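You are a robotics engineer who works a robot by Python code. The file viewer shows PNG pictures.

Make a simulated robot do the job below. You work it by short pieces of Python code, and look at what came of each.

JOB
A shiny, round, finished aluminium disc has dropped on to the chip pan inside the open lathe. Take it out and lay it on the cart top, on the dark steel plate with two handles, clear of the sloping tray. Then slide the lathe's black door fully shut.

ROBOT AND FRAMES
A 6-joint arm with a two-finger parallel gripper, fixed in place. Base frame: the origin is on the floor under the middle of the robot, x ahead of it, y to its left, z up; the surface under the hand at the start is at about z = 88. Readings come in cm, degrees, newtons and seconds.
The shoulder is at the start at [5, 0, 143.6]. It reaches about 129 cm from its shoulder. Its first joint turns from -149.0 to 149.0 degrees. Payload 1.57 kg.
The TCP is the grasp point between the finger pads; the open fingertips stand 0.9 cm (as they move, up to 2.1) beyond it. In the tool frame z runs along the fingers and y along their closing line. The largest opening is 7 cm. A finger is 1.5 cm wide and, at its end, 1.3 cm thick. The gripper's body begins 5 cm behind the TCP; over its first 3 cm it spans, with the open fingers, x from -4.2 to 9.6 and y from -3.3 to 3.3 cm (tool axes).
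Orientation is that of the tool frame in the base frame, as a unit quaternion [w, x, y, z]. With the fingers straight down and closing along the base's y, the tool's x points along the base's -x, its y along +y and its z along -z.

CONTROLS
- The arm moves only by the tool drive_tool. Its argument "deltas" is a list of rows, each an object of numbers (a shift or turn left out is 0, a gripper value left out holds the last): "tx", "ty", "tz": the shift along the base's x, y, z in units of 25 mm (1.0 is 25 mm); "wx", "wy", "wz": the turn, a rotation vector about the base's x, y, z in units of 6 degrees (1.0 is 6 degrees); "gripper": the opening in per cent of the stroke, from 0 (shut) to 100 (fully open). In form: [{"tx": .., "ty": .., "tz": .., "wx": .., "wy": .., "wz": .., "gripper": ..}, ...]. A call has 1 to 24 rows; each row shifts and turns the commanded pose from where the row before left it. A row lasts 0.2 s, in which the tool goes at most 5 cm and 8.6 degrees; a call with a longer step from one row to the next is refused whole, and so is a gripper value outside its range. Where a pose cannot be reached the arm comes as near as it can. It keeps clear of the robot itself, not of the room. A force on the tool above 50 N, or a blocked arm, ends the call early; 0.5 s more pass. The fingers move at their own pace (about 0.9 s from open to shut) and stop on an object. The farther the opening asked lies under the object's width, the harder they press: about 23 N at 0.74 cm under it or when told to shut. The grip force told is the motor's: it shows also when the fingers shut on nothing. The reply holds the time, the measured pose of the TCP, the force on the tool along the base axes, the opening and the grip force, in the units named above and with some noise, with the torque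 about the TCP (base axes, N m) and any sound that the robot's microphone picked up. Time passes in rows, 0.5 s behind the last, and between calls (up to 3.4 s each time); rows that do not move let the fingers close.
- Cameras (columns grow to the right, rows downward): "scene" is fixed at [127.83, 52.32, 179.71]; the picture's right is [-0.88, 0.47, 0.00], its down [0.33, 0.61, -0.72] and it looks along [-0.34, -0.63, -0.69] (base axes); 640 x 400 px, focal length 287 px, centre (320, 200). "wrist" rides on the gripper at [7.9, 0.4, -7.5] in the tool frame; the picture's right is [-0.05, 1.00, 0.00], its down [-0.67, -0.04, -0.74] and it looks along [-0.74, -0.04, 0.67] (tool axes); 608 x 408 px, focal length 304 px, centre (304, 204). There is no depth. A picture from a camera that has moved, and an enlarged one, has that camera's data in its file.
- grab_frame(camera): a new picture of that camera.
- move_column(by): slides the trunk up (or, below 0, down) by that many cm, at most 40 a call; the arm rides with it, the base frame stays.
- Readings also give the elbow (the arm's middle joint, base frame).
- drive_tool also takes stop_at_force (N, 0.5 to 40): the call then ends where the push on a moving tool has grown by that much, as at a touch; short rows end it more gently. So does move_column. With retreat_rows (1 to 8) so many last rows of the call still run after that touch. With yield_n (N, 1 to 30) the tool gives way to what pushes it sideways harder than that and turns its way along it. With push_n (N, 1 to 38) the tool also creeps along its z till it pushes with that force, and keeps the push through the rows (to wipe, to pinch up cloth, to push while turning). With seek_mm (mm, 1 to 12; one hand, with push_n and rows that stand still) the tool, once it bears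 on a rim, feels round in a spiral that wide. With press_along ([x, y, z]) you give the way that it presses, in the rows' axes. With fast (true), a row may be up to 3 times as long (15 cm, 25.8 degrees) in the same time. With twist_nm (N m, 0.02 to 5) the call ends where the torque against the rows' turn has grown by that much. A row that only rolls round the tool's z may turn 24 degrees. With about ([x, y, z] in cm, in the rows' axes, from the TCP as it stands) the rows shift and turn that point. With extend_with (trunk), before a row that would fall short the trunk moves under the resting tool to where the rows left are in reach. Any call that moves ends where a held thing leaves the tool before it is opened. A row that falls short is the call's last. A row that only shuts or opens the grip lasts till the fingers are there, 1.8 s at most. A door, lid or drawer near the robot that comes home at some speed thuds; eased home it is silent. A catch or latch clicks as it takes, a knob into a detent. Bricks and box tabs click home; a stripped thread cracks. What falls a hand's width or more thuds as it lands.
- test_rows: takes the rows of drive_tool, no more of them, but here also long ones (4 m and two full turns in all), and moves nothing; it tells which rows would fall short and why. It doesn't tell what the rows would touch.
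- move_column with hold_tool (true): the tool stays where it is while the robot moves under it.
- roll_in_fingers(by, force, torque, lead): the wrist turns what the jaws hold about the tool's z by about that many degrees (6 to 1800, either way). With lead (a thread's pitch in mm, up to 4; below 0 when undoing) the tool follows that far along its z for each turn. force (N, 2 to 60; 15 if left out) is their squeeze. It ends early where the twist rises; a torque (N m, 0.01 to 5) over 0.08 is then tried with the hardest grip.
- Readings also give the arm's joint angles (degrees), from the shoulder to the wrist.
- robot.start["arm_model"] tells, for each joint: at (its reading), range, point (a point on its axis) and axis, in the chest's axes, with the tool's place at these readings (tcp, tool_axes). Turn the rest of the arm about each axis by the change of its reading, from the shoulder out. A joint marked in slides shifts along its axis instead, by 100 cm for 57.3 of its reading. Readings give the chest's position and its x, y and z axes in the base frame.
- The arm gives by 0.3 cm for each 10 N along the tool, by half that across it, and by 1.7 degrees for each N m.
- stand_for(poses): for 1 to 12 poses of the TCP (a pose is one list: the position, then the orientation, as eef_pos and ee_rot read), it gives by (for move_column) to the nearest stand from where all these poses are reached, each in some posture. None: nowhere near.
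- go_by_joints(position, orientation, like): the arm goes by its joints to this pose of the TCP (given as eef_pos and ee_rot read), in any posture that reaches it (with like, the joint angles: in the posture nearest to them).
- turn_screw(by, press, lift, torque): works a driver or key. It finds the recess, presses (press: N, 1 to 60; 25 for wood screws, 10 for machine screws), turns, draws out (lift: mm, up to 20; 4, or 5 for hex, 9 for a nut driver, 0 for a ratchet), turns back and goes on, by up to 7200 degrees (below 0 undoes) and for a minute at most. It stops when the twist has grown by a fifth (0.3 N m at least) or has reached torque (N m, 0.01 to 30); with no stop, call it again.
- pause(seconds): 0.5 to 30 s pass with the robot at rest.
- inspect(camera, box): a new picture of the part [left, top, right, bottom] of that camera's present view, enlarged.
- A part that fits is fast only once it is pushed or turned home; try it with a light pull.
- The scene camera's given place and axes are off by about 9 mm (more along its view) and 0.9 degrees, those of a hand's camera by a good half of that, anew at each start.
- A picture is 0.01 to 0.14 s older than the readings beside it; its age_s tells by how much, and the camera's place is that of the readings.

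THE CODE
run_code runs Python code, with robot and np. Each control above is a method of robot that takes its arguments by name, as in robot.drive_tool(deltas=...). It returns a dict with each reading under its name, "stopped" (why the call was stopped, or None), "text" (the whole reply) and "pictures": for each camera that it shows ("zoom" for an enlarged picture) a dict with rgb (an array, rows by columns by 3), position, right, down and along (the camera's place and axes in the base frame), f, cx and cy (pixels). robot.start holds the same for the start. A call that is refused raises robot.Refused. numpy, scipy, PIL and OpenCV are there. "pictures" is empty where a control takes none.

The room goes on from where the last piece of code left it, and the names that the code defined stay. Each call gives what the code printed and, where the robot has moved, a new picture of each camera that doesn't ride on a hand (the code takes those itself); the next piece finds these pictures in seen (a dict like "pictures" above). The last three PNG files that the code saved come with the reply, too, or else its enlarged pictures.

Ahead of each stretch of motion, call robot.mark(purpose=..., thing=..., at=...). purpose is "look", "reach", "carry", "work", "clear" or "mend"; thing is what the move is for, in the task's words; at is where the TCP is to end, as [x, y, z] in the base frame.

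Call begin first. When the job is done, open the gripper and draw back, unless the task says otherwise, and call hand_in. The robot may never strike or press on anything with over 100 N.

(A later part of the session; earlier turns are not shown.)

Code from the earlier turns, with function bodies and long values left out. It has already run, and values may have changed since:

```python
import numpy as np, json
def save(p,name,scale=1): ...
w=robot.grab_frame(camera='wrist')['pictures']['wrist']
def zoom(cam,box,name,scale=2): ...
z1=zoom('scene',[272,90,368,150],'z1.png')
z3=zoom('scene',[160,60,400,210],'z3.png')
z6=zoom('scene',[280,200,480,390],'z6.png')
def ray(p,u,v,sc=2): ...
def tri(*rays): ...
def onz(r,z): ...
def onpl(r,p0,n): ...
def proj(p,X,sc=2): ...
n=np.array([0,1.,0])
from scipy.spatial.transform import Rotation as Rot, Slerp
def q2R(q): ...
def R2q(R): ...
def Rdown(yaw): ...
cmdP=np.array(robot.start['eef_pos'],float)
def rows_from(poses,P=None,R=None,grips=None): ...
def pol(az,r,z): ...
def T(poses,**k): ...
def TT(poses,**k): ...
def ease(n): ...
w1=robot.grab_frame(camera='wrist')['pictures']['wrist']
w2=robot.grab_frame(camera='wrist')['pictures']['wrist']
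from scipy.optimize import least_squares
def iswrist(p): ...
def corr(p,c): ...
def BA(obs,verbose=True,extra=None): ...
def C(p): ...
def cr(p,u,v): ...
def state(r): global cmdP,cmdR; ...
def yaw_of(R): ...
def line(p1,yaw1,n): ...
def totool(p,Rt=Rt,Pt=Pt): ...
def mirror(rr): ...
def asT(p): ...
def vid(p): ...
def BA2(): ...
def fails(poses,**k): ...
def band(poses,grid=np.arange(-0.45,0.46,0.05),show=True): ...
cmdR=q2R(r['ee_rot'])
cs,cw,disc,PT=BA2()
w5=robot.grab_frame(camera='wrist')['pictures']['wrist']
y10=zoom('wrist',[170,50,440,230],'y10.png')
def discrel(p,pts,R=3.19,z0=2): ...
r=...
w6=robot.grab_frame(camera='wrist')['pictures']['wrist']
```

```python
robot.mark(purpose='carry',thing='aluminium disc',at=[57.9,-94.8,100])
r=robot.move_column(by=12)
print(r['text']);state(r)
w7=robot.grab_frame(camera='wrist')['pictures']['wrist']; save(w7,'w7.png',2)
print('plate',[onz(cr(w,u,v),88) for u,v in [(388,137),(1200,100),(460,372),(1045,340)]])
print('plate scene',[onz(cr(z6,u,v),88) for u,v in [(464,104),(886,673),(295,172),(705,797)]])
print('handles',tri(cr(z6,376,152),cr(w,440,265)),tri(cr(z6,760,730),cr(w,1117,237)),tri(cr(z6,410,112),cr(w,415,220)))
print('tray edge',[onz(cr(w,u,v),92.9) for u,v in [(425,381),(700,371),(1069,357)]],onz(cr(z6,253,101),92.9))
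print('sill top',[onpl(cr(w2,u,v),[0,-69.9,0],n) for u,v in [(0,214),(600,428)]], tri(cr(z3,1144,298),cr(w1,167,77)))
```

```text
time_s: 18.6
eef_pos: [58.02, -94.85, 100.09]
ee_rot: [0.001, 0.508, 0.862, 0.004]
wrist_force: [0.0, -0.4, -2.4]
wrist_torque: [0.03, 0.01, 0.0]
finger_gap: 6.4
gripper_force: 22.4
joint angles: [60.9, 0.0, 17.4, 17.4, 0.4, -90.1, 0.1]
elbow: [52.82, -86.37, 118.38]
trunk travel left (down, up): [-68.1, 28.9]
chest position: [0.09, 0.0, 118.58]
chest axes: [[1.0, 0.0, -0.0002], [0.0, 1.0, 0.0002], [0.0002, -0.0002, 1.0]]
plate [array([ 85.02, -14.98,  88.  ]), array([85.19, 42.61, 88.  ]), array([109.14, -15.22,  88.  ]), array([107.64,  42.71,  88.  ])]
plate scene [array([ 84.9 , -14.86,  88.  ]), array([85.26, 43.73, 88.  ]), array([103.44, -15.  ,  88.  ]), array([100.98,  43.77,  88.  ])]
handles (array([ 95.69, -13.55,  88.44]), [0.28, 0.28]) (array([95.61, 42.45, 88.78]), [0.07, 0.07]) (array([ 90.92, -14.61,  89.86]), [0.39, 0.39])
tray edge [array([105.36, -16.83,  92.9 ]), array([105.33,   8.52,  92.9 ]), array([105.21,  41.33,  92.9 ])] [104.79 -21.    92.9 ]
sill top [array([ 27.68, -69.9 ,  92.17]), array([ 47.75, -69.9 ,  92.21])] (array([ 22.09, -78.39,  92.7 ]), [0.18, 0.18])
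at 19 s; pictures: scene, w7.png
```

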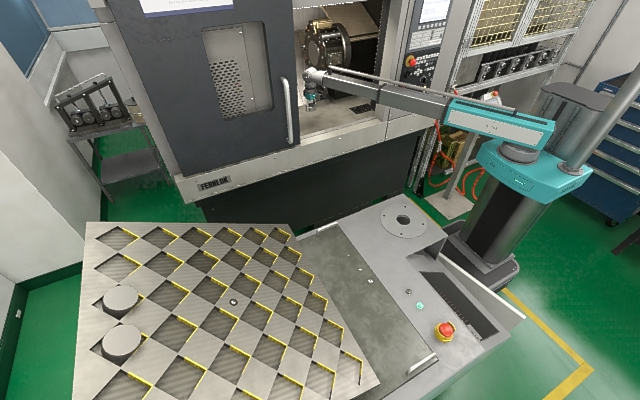

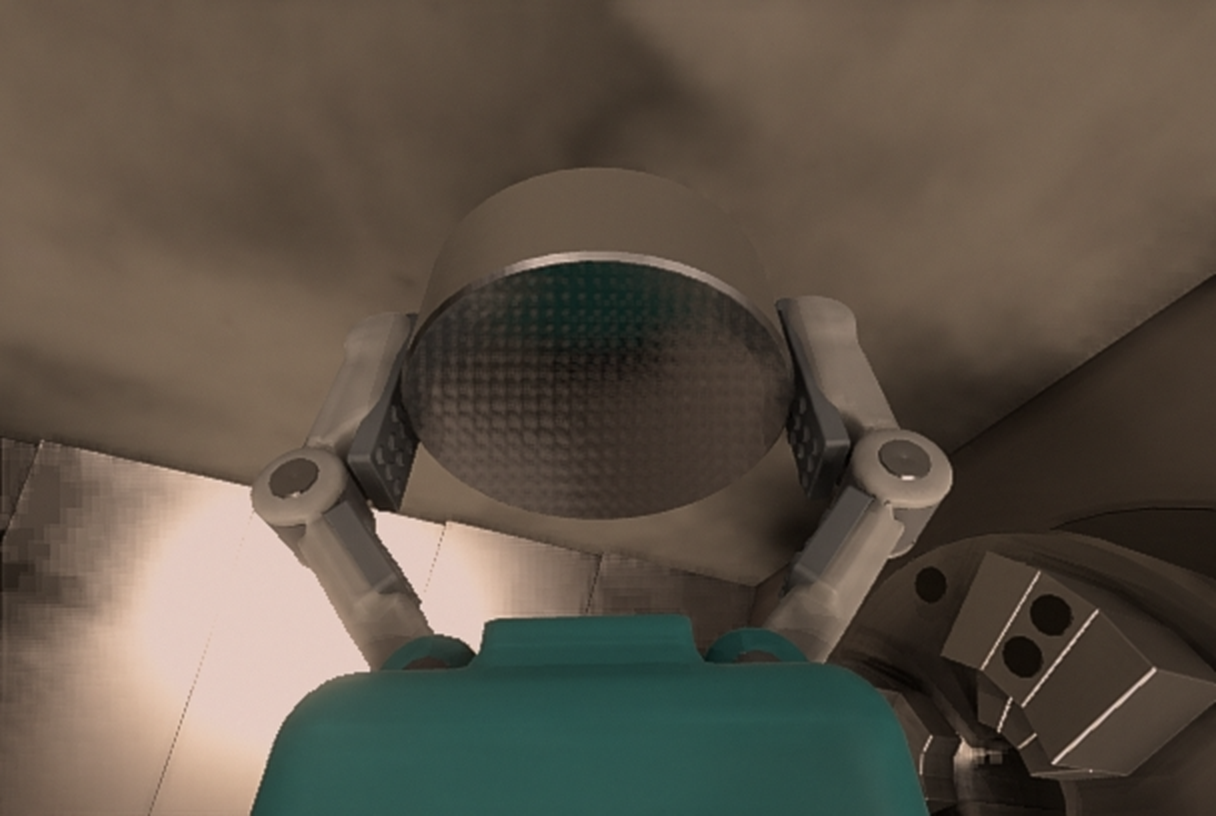

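```python
import time
from scipy.interpolate import CubicSpline
def centre(poses,step=0.04,lim=0.6,idx=None):
    # per-row z offset in the middle of what the IK accepts
    out=[];prev=0;bands=[]
    for j,(p,R) in enumerate(poses):
        pre=[(pp+[0,0,d],RR) for (pp,RR),d in zip(poses[:j],out)]
        okf=lambda d:(j+1) not in fails(pre+[(p+[0,0,d],R)])
        seed=None
        for d in (0,-0.12,0.12,-0.24,0.24,-0.36,0.36):
            if okf(prev+d): seed=prev+d;break
        if seed is None: out.append(prev);bands.append(None);continue
        ed=[]
        for sg in (-1,1):
            a,b=seed,seed+sg*lim
            while abs(b-a)>step:
                m=(a+b)/2
                if okf(m): a=m
                else: b=m
            ed.append(a)
        prev=sum(ed)/2;out.append(prev);bands.append((round(ed[0],2),round(ed[1],2)))
    return np.array(out),bands
def spline_path(way,n):
    way=np.array(way,float);t=np.r_[0,np.cumsum(np.linalg.norm(np.diff(way[:,:2],axis=0),axis=1))]
    cs_=CubicSpline(t,way,bc_type='natural');tt=np.linspace(0,t[-1],400);W=cs_(tt)
    L=np.r_[0,np.cumsum(np.linalg.norm(np.diff(W[:,:2],axis=0),axis=1))]
    return np.array([[np.interp(ff*L[-1],L,W[:,k]) for k in range(way.shape[1])] for ff in ease(n)]),L[-1]
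way=[[cmdP[0],cmdP[1],-61],[54,-82,-59],[54,-68,-54],[62,-53,-43],[80,-27,-20],[95.5,3,0]]
W,L=spline_path(way,24);print(L)
print(np.c_[W,np.hypot(W[:,0]-5,W[:,1]),np.degrees(np.arctan2(W[:,1],W[:,0]-5))].round(1))
poses=[(np.array([a,b,cmdP[2]]),Rdown(y)) for a,b,y in W]
t0=time.time();dzs,bands=centre(poses);print(bands,time.time()-t0)
```

```text
110.10979830097634
[[ 57.4 -93.3 -60.8 107.  -60.7]
 [ 56.3 -90.1 -60.4 103.7 -60.4]
 [ 54.8 -85.4 -59.7  98.8 -59.7]
 [ 53.7 -80.5 -58.6  94.1 -58.8]
 [ 53.2 -75.5 -57.2  89.6 -57.4]
 [ 53.5 -70.5 -55.2  85.6 -55.5]
 [ 54.7 -65.7 -52.7  82.4 -52.9]
 [ 56.8 -61.1 -49.6  80.1 -49.7]
 [ 59.4 -56.8 -46.3  78.6 -46.3]
 [ 62.2 -52.7 -42.7  77.8 -42.7]
 [ 65.1 -48.6 -39.1  77.3 -39. ]
 [ 68.  -44.6 -35.4  77.2 -35.3]
 [ 71.  -40.5 -31.7  77.4 -31.6]
 [ 73.8 -36.4 -28.   77.9 -27.9]
 [ 76.6 -32.3 -24.4  78.6 -24.3]
 [ 79.3 -28.1 -20.9  79.5 -20.7]
 [ 81.9 -23.8 -17.5  80.5 -17.2]
 [ 84.4 -19.4 -14.3  81.7 -13.7]
 [ 86.7 -15.  -11.3  83.1 -10.4]
 [ 89.  -10.5  -8.4  84.6  -7.1]
 [ 91.2  -6.   -5.5  86.4  -4. ]
 [ 93.4  -1.5  -2.8  88.4  -1. ]
 [ 94.8   1.5  -0.9  89.8   1. ]
 [ 95.5   3.    0.   90.5   1.9]]
[(-0.26, 0.19), (-0.3, 0.19), (-0.17, 0.24), (-0.19, 0.26), (-0.04, 0.34), (-0.04, 0.41), (-0.08, 0.38), (-0.11, 0.3), (-0.06, 0.36), (-0.15, 0.3), (-0.26, 0.22), (-0.39, 0.13), (-0.39, 0.09), (-0.56, -0.08), (-0.51, 0.02), (-0.43, 0.02), (-0.39, 0.13), (-0.47, 0.13), (-0.36, 0.13), (-0.41, 0.04), (-0.45, 0.04), (-0.47, 0.02), (-0.56, -0.11), (-0.53, -0.08)] 39.11794304847717
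at 19 s; pictures: scene
```

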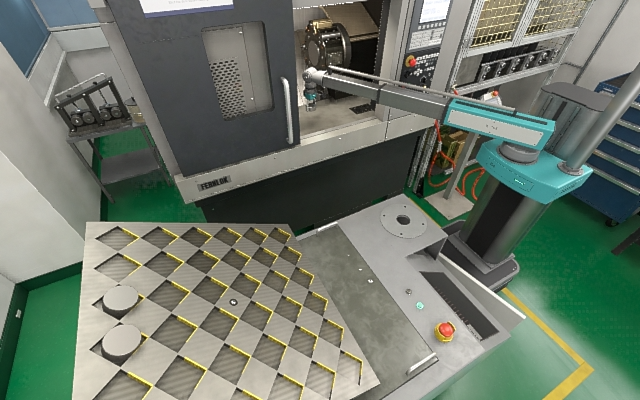

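```python
way[-1]=[95.5,2,0]
W,L=spline_path(way,24)
poses=[(np.array([a,b,cmdP[2]+d]),Rdown(y)) for (a,b,y),d in zip(W,dzs)]
rows=rows_from(poses);mx=max(np.linalg.norm([q['tx'],q['ty'],q['tz']])*2.5 for q in rows);F=fails(poses);print(mx,F)
if mx<5 and not F:
    robot.mark(purpose='carry',thing='aluminium disc',at=[95.5,2,100])
    r=robot.drive_tool(deltas=rows)
    print(r['text']);state(r)
    w8=robot.grab_frame(camera='wrist')['pictures']['wrist']; save(w8,'w8.png',2)
```

```text
4.967320427741979 set()
time_s: 20.1
eef_pos: [53.11, -74.38, 100.06]
ee_rot: [-0.001, 0.475, 0.88, 0.0]
wrist_force: [-0.5, -0.5, -1.7]
wrist_torque: [0.02, -0.01, 0.02]
finger_gap: 6.4
gripper_force: 22.1
joint angles: [57.1, 0.0, 11.6, 11.6, 0.0, -90.1, -0.3]
elbow: [47.71, -66.24, 118.61]
out of reach, approached as far as the arm can: row 6 (row 6: the arm can't take that pose from this posture; short by 3.9 cm and 1.0 degrees)
joints allow a turn about the tool's z of: [170.0, -170.0]
trunk travel left (down, up): [-68.1, 28.9]
chest position: [0.09, 0.0, 118.59]
chest axes: [[1.0, 0.0, -0.0002], [0.0, 1.0, 0.0003], [0.0002, -0.0003, 1.0]]
at 20 s; pictures: scene, w8.png
```

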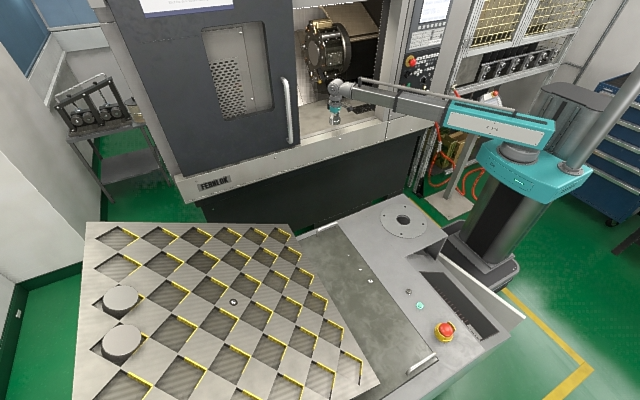

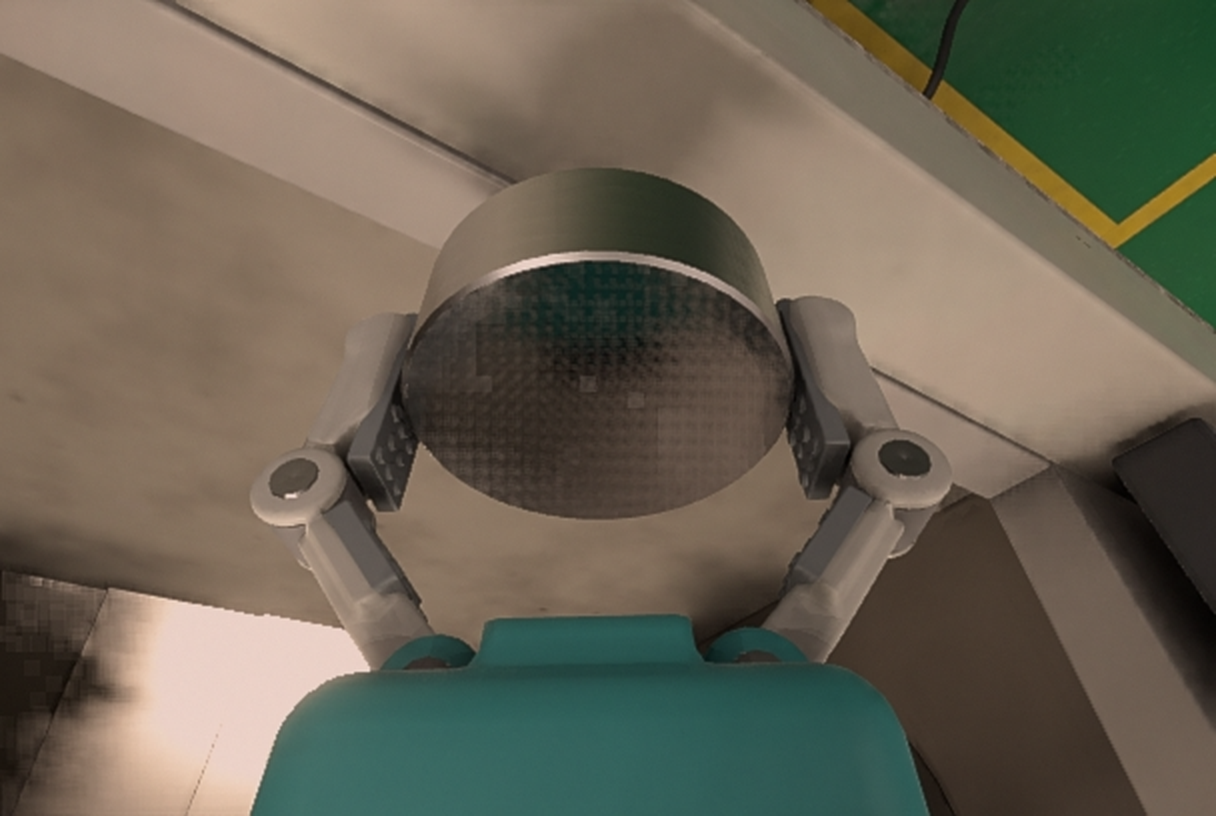

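```python
def plane(p,a,b):
    o,d1=cr(p,*a);_,d2=cr(p,*b);nn=np.cross(d1,d2);return o,nn/np.linalg.norm(nn)
pl=[plane(z1,(252,650),(200,5)),plane(w1,(1048,422),(1205,665))]
for z in (100,110,120):
    A=np.array([pl[0][1][:2],pl[1][1][:2]]);bb=[nn@o-nn[2]*z for o,nn in pl]
    X=np.linalg.solve(A,bb);print(z,X.round(2),np.hypot(X[0]-5,X[1]).round(1))
print('foot',tri(cr(z1,200,652),cr(w1,968,400),cr(w2,1133,712)))
yb=X[1]
print('ends',onpl(cr(z3,696,432),[0,yb,0],n),onpl(cr(z3,674,125),[0,yb,0],n))
print('bar dia',np.linalg.norm(onpl(cr(z1,224,650),[0,yb,0],n)-onpl(cr(z1,281,645),[0,yb,0],n))*0.94)
print('door edge r',np.hypot(76.1-5,71.06),'now r',np.hypot(cmdP[0]-5,cmdP[1]))
print('door inner corner',tri(cr(w2,972,619),cr(w8,1113,463)),tri(cr(w2,1013,601),cr(w8,1203,419)))
```

```text
100 [ 83.04 -66.81] 102.7
110 [ 83.   -66.76] 102.7
120 [ 82.95 -66.72] 102.6
foot (array([ 83.52, -71.17,  98.15]), [0.08, 0.08, 0.0])
ends [ 83.41 -66.72  99.42] [ 82.94 -66.72 128.75]
bar dia 2.2324752630208464
door edge r 100.52230399269607 now r 88.58304860412063
door inner corner (array([ 76.38, -74.06,  93.03]), [0.02, 0.02]) (array([ 75.69, -70.88,  93.34]), [0.1, 0.1])
at 20 s; pictures: none, as the robot has not moved
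```

```python
robot.mark(purpose='carry',thing='aluminium disc',at=[95.3,2,100])
for dz in (0,-0.12,0.12,-0.25,0.25):
    try:
        r=robot.go_by_joints(position=[95.3,2,100.0+dz],orientation=R2q(Rdown(0)),like=[-1.3,0,12.1,12.1,0,-90,1.3])
        print(dz,r['text']);state(r);break
    except robot.Refused as e: print(dz,e)
w9=robot.grab_frame(camera='wrist')['pictures']['wrist']; save(w9,'w9.png',2)
z13=zoom('scene',[280,180,480,390],'z13.png')
```

```text
0 time_s: 25.4
eef_pos: [95.32, 1.98, 99.95]
ee_rot: [0.001, 0.001, 1.0, -0.001]
wrist_force: [0.4, -0.1, -1.7]
wrist_torque: [0.0, -0.04, 0.01]
finger_gap: 6.4
gripper_force: 22.5
joint angles: [-1.3, 0.0, 12.1, 12.1, -0.1, -89.9, 1.4]
elbow: [85.41, 1.8, 118.74]
trunk travel left (down, up): [-68.1, 28.9]
chest position: [0.11, 0.03, 118.56]
chest axes: [[1.0, 0.0, -0.0004], [0.0, 1.0, 0.0], [0.0004, 0.0, 1.0]]
at 25 s; pictures: scene, w9.png, z13.png
```

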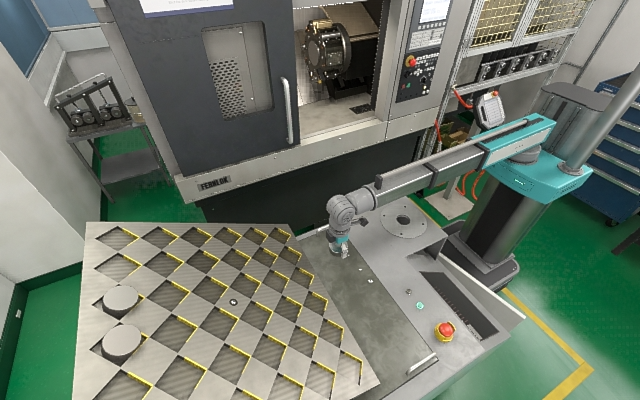

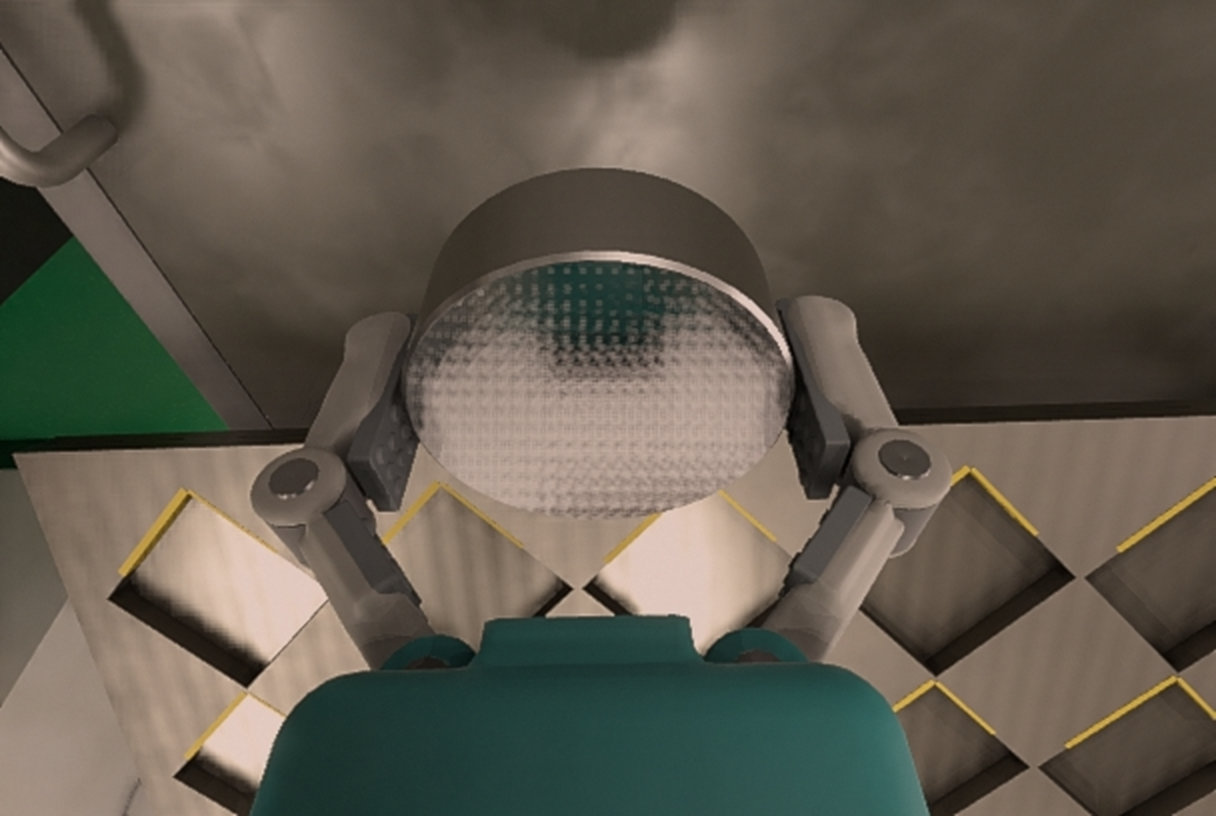

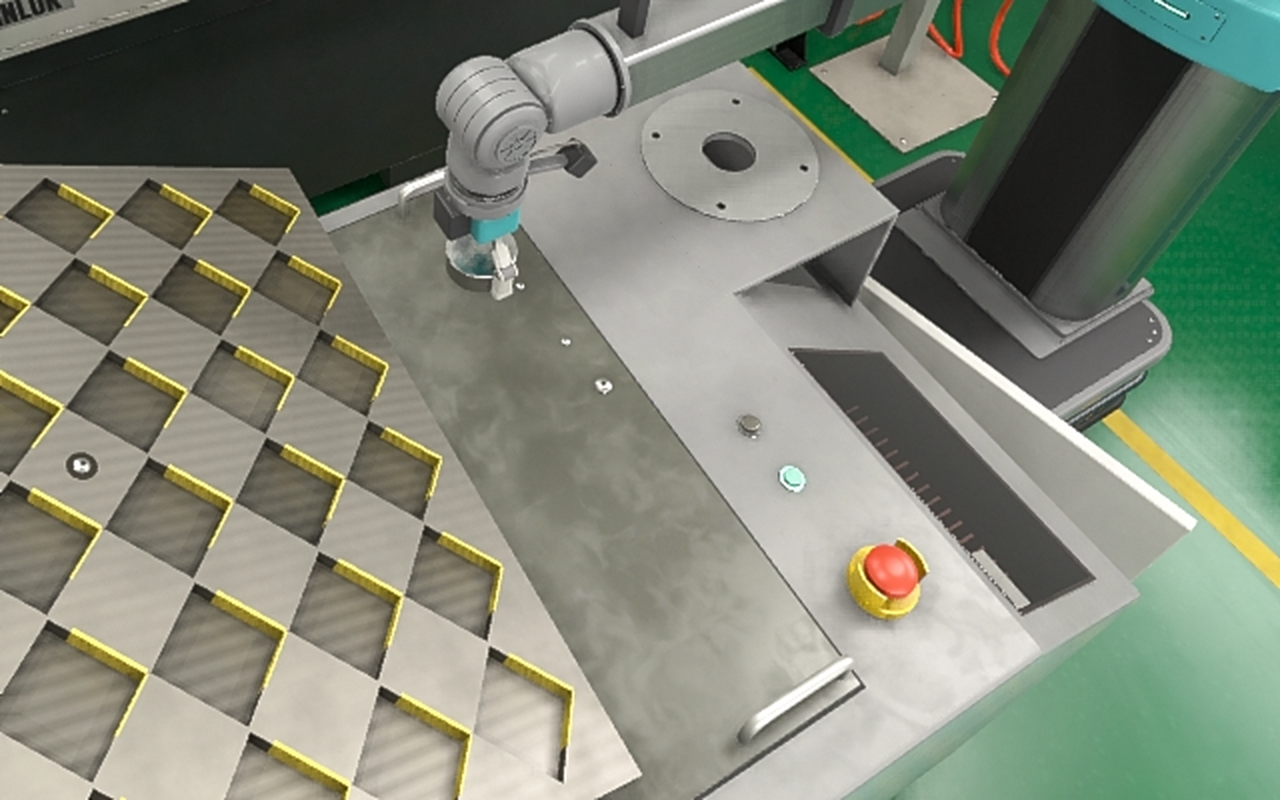

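```python
print('tray corner',tri(cr(w9,14,454),cr(z13,290,168)),'handle foot',tri(cr(w9,100,128),cr(z13,402,213),cr(w,440,265)))
robot.mark(purpose='carry',thing='aluminium disc',at=[95.3,2,89.6])
r=robot.move_column(by=-8.8,stop_at_force=None) if False else robot.move_column(by=-8.8)
print(r['eef_pos'],r['wrist_force'])
r=robot.move_column(by=-2.6,stop_at_force=3)
print(r['text']);state(r)
w10=robot.grab_frame(camera='wrist')['pictures']['wrist']; save(w10,'w10.png',2)
z14=zoom('scene',[295,230,391,290],'z14.png')
```

```text
tray corner (array([104.88, -20.64,  93.36]), [0.07, 0.07]) handle foot (array([ 95.47, -13.57,  88.41]), [0.28, 0.23, 0.39])
[95.25, 1.96, 91.33] [-0.1, 0.5, -2.1]
time_s: 28.8
eef_pos: [95.34, 2.0, 89.77]
ee_rot: [0.001, 0.001, 1.0, -0.001]
wrist_force: [-1.3, -0.2, -1.8]
wrist_torque: [-0.01, -0.03, 0.0]
finger_gap: 6.4
gripper_force: 23.1
joint angles: [-1.3, 0.0, 12.1, 12.1, -0.1, -89.9, 1.4]
elbow: [85.18, 1.78, 108.18]
trunk travel left (down, up): [-57.8, 39.2]
chest position: [-0.03, 0.01, 108.34]
chest axes: [[1.0, 0.0, 0.0], [0.0, 1.0, -0.0001], [0.0, 0.0001, 1.0]]
stopped: the force on the tool changed by as much as was asked; the commanded pose is now the measured one
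at 29 s; pictures: scene, w10.png, z14.png
```

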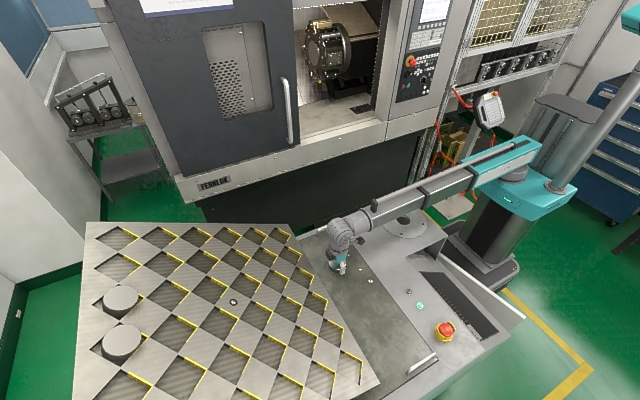

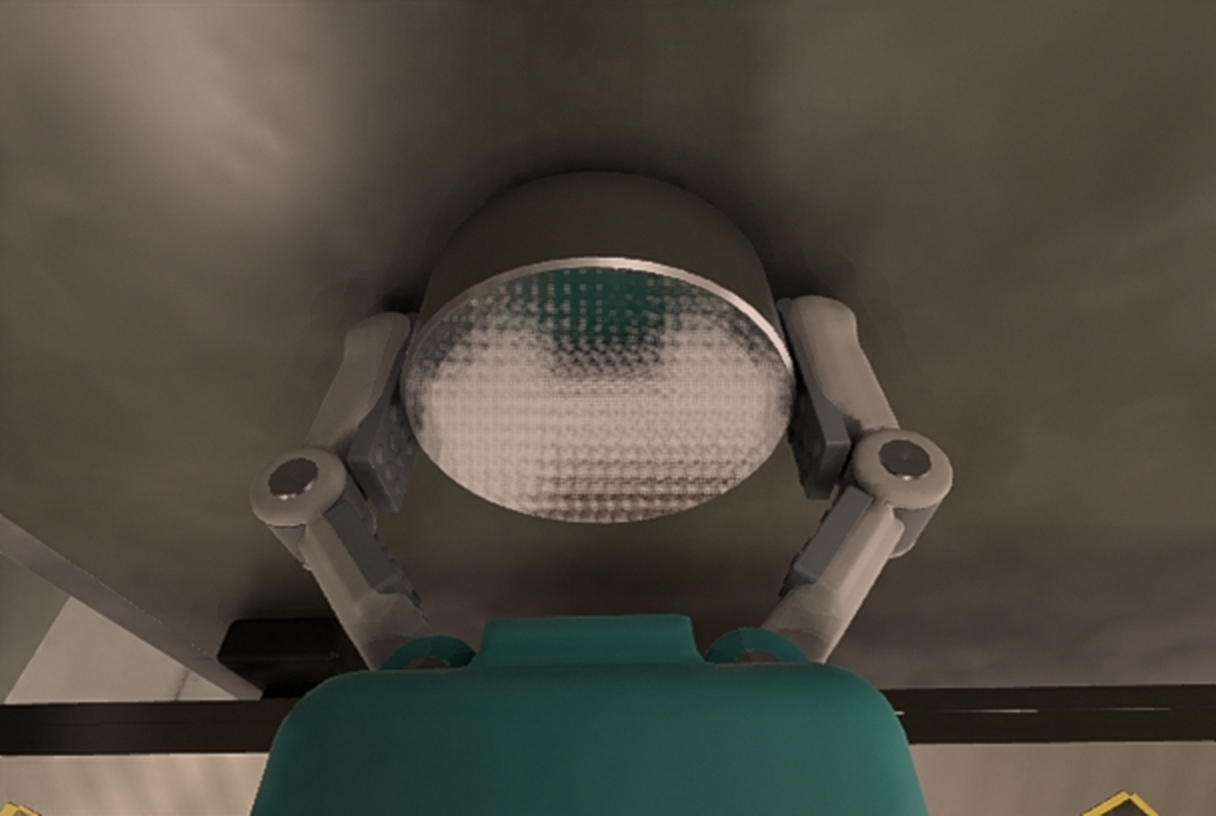

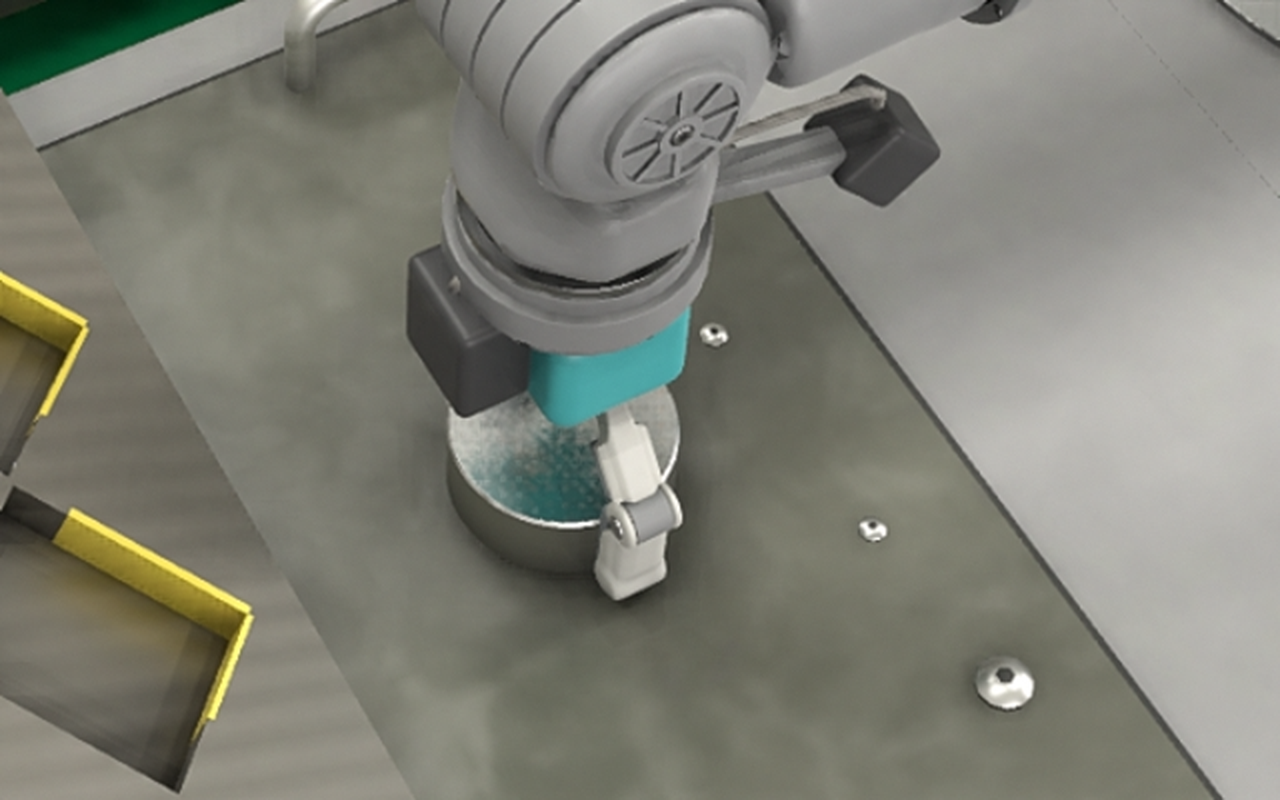

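```python
robot.mark(purpose='clear',thing='aluminium disc',at=[95.3,2,97.8])
r=robot.drive_tool(deltas=[{'gripper':100}])
print(r['finger_gap'],r['wrist_force'],r['text'][-200:])
if r['finger_gap']>6.85:
    r=robot.move_column(by=8)
print(r['text']);state(r)
w11=robot.grab_frame(camera='wrist')['pictures']['wrist']; save(w11,'w11.png',2)
z15=zoom('scene',[295,230,391,290],'z15.png')
AM=robot.start['arm_model']
def fk(q,chest):
    P=np.array(AM['tcp'],float);R=np.array(AM['tool_axes'],float).T
    for i in range(6,-1,-1):
        ax=np.array(AM['axis'][i],float);dq=q[i]-AM['at'][i]
        if not ax.any(): continue
        if AM['slides'][i]: P=P+ax*dq*100/57.3
        else:
            Ri=Rot.from_rotvec(ax/np.linalg.norm(ax)*dq,degrees=True).as_matrix();p0=np.array(AM['point'][i])
            P=p0+Ri@(P-p0);R=Ri@R
    return P+chest,R
ch=np.array(r['chest position']);q0=np.array(r['joint angles'])
print(fk(q0,ch))
for j5 in (90,-90):
  for j7 in (90,-90):
    P,R=fk([25.6,0,11,11,j5,-64.4,j7],ch);print(j5,j7,P.round(1),'x',R[:,0].round(2),'z',R[:,2].round(2))
```

```text
7.01 [-0.8, -0.2, 0.6] w a turn about the tool's z of: [170.0, -170.0]
trunk travel left (down, up): [-57.8, 39.2]
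chest position: [-0.01, -0.0, 108.34]
chest axes: [[1.0, 0.0, -0.0002], [0.0, 1.0, 0.0], [0.0002, 0.0, 1.0]]
time_s: 30.9
eef_pos: [95.35, 2.22, 97.69]
ee_rot: [0.001, 0.001, 1.0, -0.001]
wrist_force: [0.7, -0.5, 1.2]
wrist_torque: [-0.02, -0.02, 0.04]
finger_gap: 7.01
gripper_force: 0.0
joint angles: [-1.3, 0.0, 12.1, 12.1, -0.1, -89.9, 1.4]
elbow: [85.42, 1.91, 116.3]
trunk travel left (down, up): [-65.8, 31.2]
chest position: [0.03, -0.11, 116.41]
chest axes: [[1.0, 0.0, -0.0002], [0.0, 1.0, 0.0], [0.0002, 0.0, 1.0]]
(array([95.26531199,  1.90304099, 97.82222139]), array([[-0.99999688,  0.0016455 ,  0.0018846 ],
       [ 0.00164228,  0.9999972 , -0.00170533],
       [-0.0018874 , -0.00170222, -0.99999678]]))
90 90 [ 97.4 -25.8 116.4] x [-0.  0.  1.] z [0.78 0.63 0.  ]
90 -90 [ 97.4 -25.8 116.4] x [ 0. -0. -1.] z [0.78 0.63 0.  ]
-90 90 [ 82.9 -56.1 116.4] x [ 0. -0. -1.] z [ 0. -1.  0.]
-90 -90 [ 82.9 -56.1 116.4] x [-0.  0.  1.] z [ 0. -1.  0.]
at 31 s; pictures: scene, w11.png, z15.png
```

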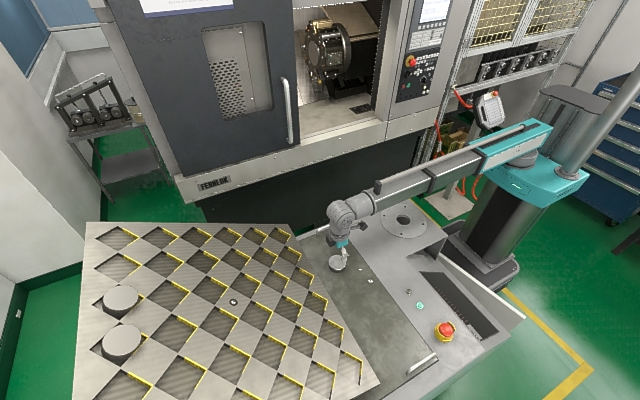

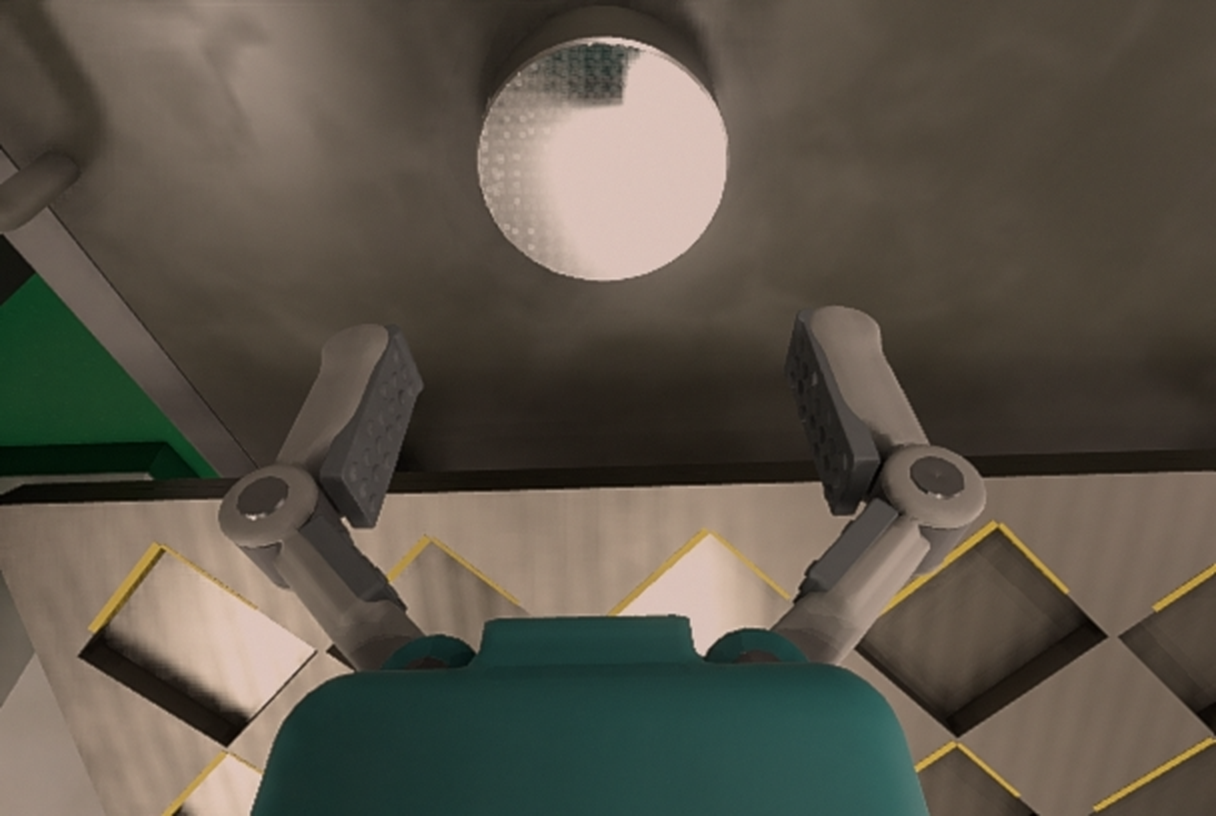

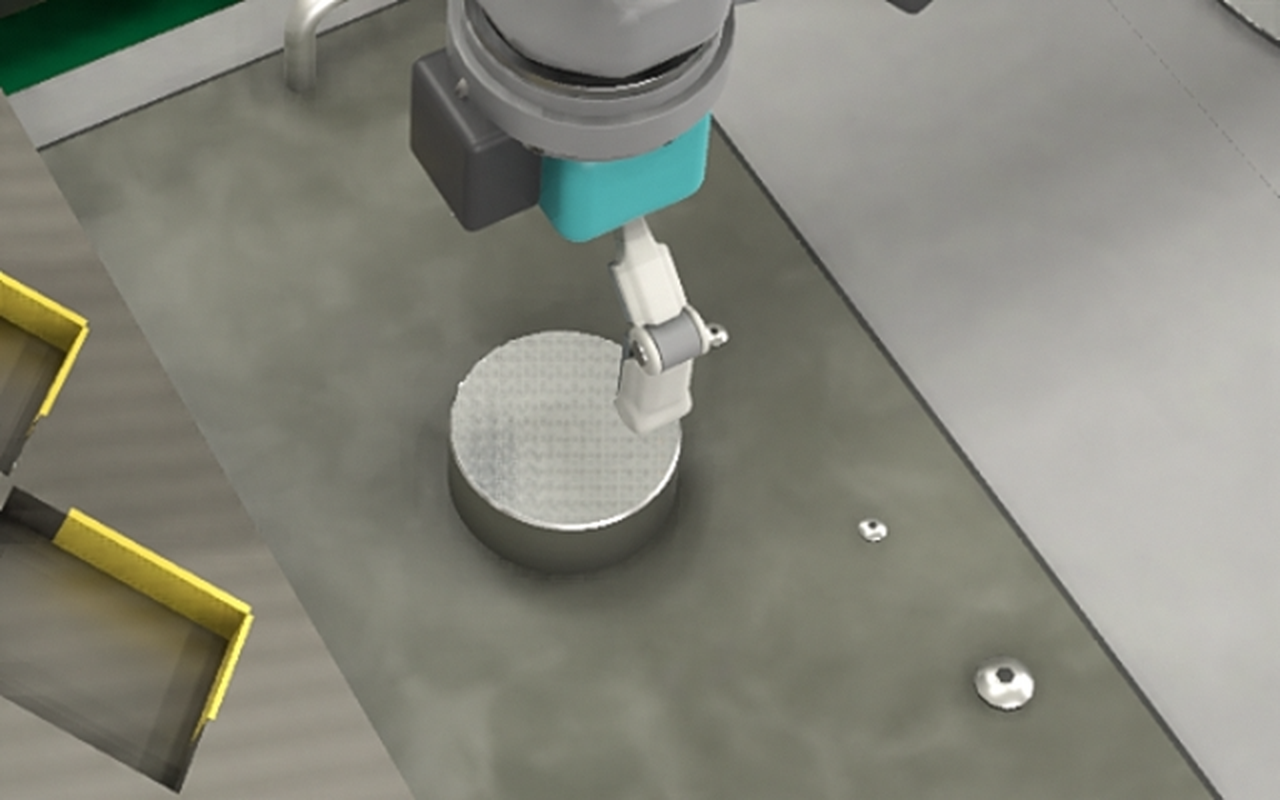

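```python
Rh=Rot.from_matrix(np.array([[0,0,1.],[-1,0,0],[0,-1,0]]).T)
print(np.linalg.det(Rh.as_matrix()),Rh.as_matrix())
def qfor(x,y):
    wx,wy=x-5,y+18.59;rr=np.hypot(wx,wy);a=-np.degrees(np.arctan2(wy,wx));e=5.91+(rr-68.63)/2*0.573
    return np.array([a,0,e,e,-90,-(90-a),-90])
q1=qfor(83,-59.5);print(q1.round(1))
path=np.array([fk(q0+(q1-q0)*t,ch)[0] for t in np.linspace(0,1,11)]);print(path.round(1))
print(fk(q1,ch)[1].round(2))
assert np.allclose(fk(q1,ch)[1],Rh.as_matrix(),atol=0.02) and path[:,2].min()>97.5 and path[:,0].max()<101
robot.mark(purpose='reach',thing="lathe's black door",at=[83,-59.5,116.4])
r=robot.go_by_joints(position=[83,-59.5,116.35],orientation=R2q(Rh),like=[float(v) for v in q1])
print(r['text']);state(r)
w12=robot.grab_frame(camera='wrist')['pictures']['wrist']; save(w12,'w12.png',2)
z16=zoom('scene',[240,60,400,170],'z16.png')
```

```text
1.0 [[ 0. -1.  0.]
 [ 0.  0. -1.]
 [ 1.  0.  0.]]
[ 27.7   0.   11.5  11.5 -90.  -62.3 -90. ]
[[ 95.3   1.9  97.8]
 [ 95.9  -5.6  98.1]
 [ 95.9 -13.   98.8]
 [ 95.5 -20.3 100. ]
 [ 94.6 -27.3 101.7]
 [ 93.3 -33.9 103.7]
 [ 91.6 -40.1 106. ]
 [ 89.7 -45.8 108.5]
 [ 87.6 -50.9 111.1]
 [ 85.3 -55.5 113.8]
 [ 83.  -59.6 116.4]]
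[[-0. -1.  0.]
 [ 0. -0. -1.]
 [ 1. -0.  0.]]
time_s: 34.4
eef_pos: [83.05, -59.59, 116.42]
ee_rot: [0.499, 0.501, -0.5, 0.5]
wrist_force: [-0.1, 0.1, -0.4]
wrist_torque: [-0.01, 0.0, 0.02]
finger_gap: 7.01
gripper_force: 0.0
joint angles: [27.7, 0.0, 11.5, 11.5, -89.9, -62.2, -90.1]
elbow: [74.43, -36.43, 116.66]
trunk travel left (down, up): [-65.8, 31.2]
chest position: [0.02, -0.11, 116.42]
chest axes: [[1.0, 0.0, -0.0001], [0.0, 1.0, 0.0], [0.0001, 0.0, 1.0]]
at 34 s; pictures: scene, w12.png, z16.png
```

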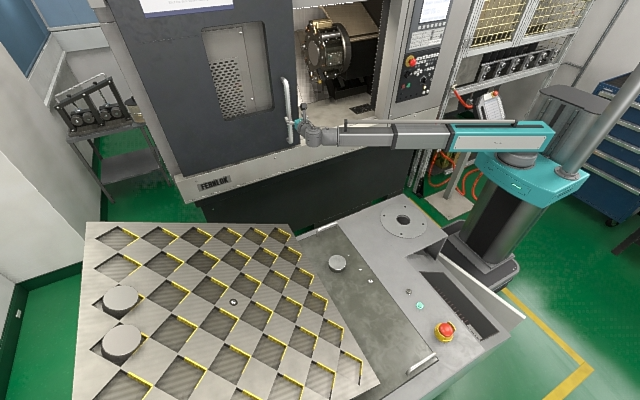

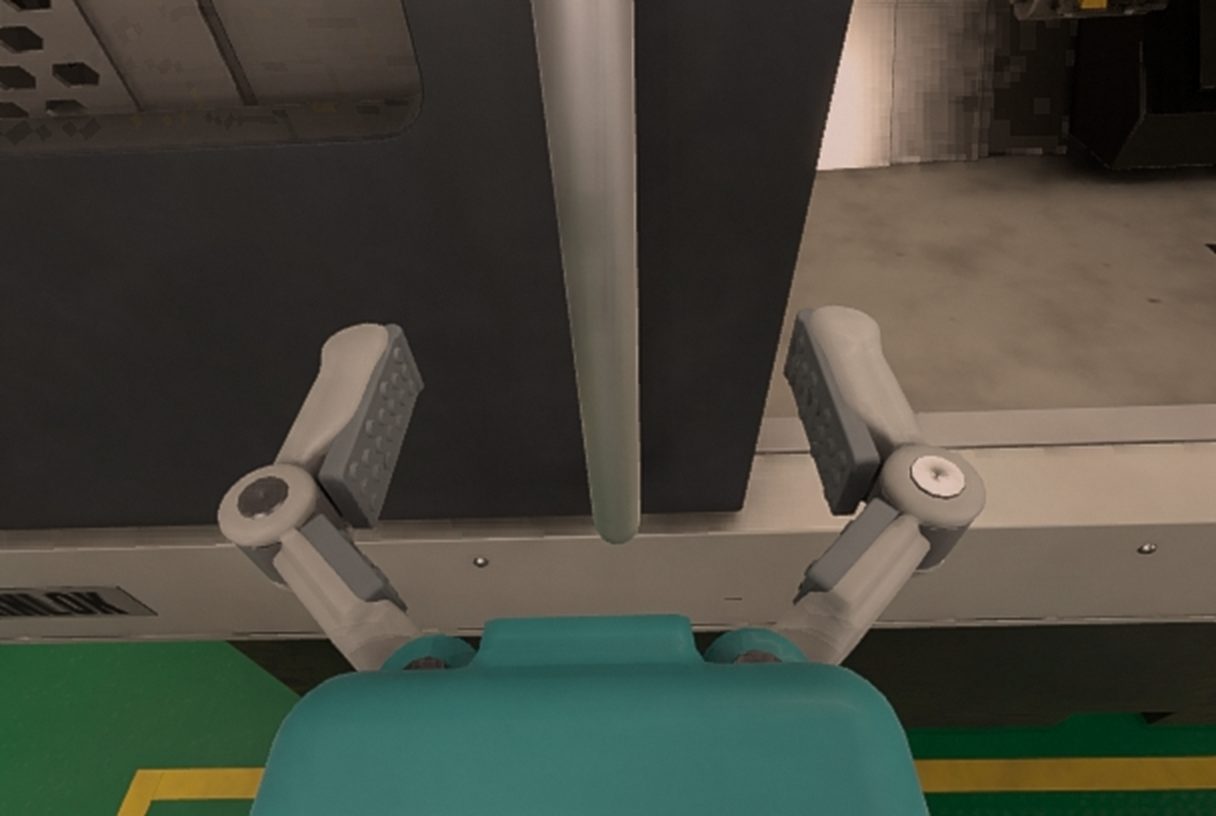

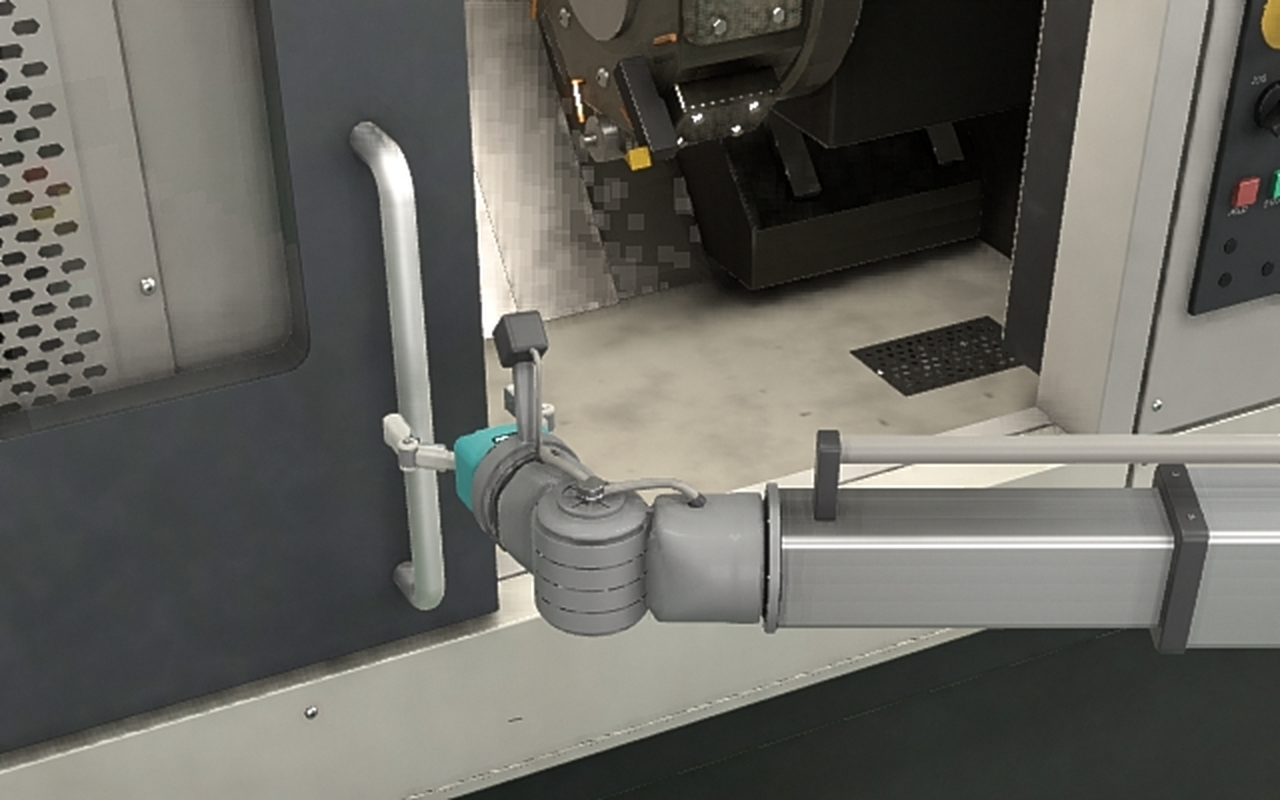

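```python
pl2=[plane(w12,(583,5),(614,500)),plane(w1,(1048,422),(1205,665)),plane(z1,(252,650),(200,5))]
for pair in ((0,1),(0,2)):
  for z in (102,116):
    A=np.array([pl2[i][1][:2] for i in pair]);bb=[pl2[i][1]@pl2[i][0]-pl2[i][1][2]*z for i in pair]
    print(pair,z,np.linalg.solve(A,bb).round(2))
print('dia',np.linalg.norm(onpl(cr(w12,532,5),[0,-66.8,0],n)-onpl(cr(w12,634,2),[0,-66.8,0],n)))
print('screws',tri(cr(w12,481,562),cr(w1,1001,359),cr(w2,1149,597)),tri(cr(w12,1147,549),cr(w1,648,162),cr(w2,672,407)))
print('door corner',tri(cr(w12,741,511),cr(w2,1013,601),cr(w8,1203,419)))
print('groove',[onz(cr(w12,u,v),92.2) for u,v in [(757,453),(1210,441)]],[onz(cr(w1,u,v),92.2) for u,v in [(168,31),(785,329)]])
print('sill front',[onz(cr(w12,u,v),92.2) for u,v in [(0,549),(1210,520)]])
print('pillar',onz(cr(z3,1188,331),92.2),onz(cr(z3,1152,311),92.2),tri(cr(z3,1147,312),cr(w1,167,31)))
```

```text
(0, 1) 102 [ 83.21 -66.85]
(0, 1) 116 [ 83.12 -66.78]
(0, 2) 102 [ 83.19 -66.39]
(0, 2) 116 [ 83.1  -66.39]
dia 2.1705759604307806
screws (array([ 91.92, -69.95,  89.81]), [0.06, 0.07, 0.02]) (array([ 51.59, -69.95,  89.44]), [0.07, 0.13, 0.08])
door corner (array([ 76.07, -70.99,  93.16]), [0.03, 0.13, 0.12])
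groove [array([ 74.25, -75.89,  92.2 ]), array([ 45.96, -75.78,  92.2 ])] [array([ 22.  , -75.96,  92.2 ]), array([ 69.21, -75.93,  92.2 ])]
sill front [array([121.21, -70.25,  92.2 ]), array([ 49.55, -70.16,  92.2 ])]
pillar [ 21.48 -70.27  92.2 ] [ 22.38 -76.    92.2 ] (array([ 22.02, -76.63,  91.6 ]), [0.43, 0.43])
at 34 s; pictures: none, as the robot has not moved
```

```python
f=ease(5);sl=Slerp([0,1],Rot.concatenate([cmdR,Rh]))
poses=[(cmdP+(np.array([83.12,-66.55,cmdP[2]])-cmdP)*ff,sl(ff)) for ff in f]
print(fails(poses))
robot.mark(purpose='reach',thing="lathe's black door",at=[83.1,-66.55,116.4])
r=robot.drive_tool(deltas=rows_from(poses,grips=[90,80,70,62,55]))
print(r['text']);state(r)
if 'out of reach' not in r['text'] and r['stopped'] is None:
    r=robot.drive_tool(deltas=[{'gripper':0}]);print(r['text']);state(r)
w13=robot.grab_frame(camera='wrist')['pictures']['wrist']; save(w13,'w13.png',2)
z17=zoom('scene',[255,85,351,145],'z17.png')
```

```text
set()
time_s: 35.9
eef_pos: [83.03, -66.49, 116.37]
ee_rot: [0.5, 0.5, -0.5, 0.499]
wrist_force: [-0.8, -0.5, 0.2]
wrist_torque: [-0.02, -0.04, -0.02]
finger_gap: 3.81
gripper_force: 0.2
joint angles: [31.5, 0.0, 12.4, 12.4, -89.9, -58.4, -90.1]
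elbow: [74.33, -42.58, 116.61]
joints allow a turn about the tool's z of: [260.0, -80.0]
trunk travel left (down, up): [-65.8, 31.2]
chest position: [0.03, -0.11, 116.42]
chest axes: [[1.0, 0.0, -0.0002], [0.0, 1.0, 0.0], [0.0002, 0.0, 1.0]]
time_s: 36.6
eef_pos: [83.26, -66.38, 116.25]
ee_rot: [0.499, 0.502, -0.499, 0.5]
wrist_force: [3.1, -0.2, 0.6]
mean force: [2.15, 0.02, 0.95]
wrist_torque: [-0.02, -0.01, 0.03]
finger_gap: 1.99
gripper_force: 22.6
joint angles: [31.5, 0.0, 12.5, 12.5, -89.9, -58.4, -90.1]
elbow: [74.4, -42.66, 116.57]
joints allow a turn about the tool's z of: [260.0, -80.0]
trunk travel left (down, up): [-65.8, 31.2]
chest position: [0.06, -0.11, 116.42]
chest axes: [[1.0, 0.0, -0.0004], [0.0, 1.0, 0.0], [0.0004, 0.0, 1.0]]
at 37 s; pictures: scene, w13.png, z17.png
```

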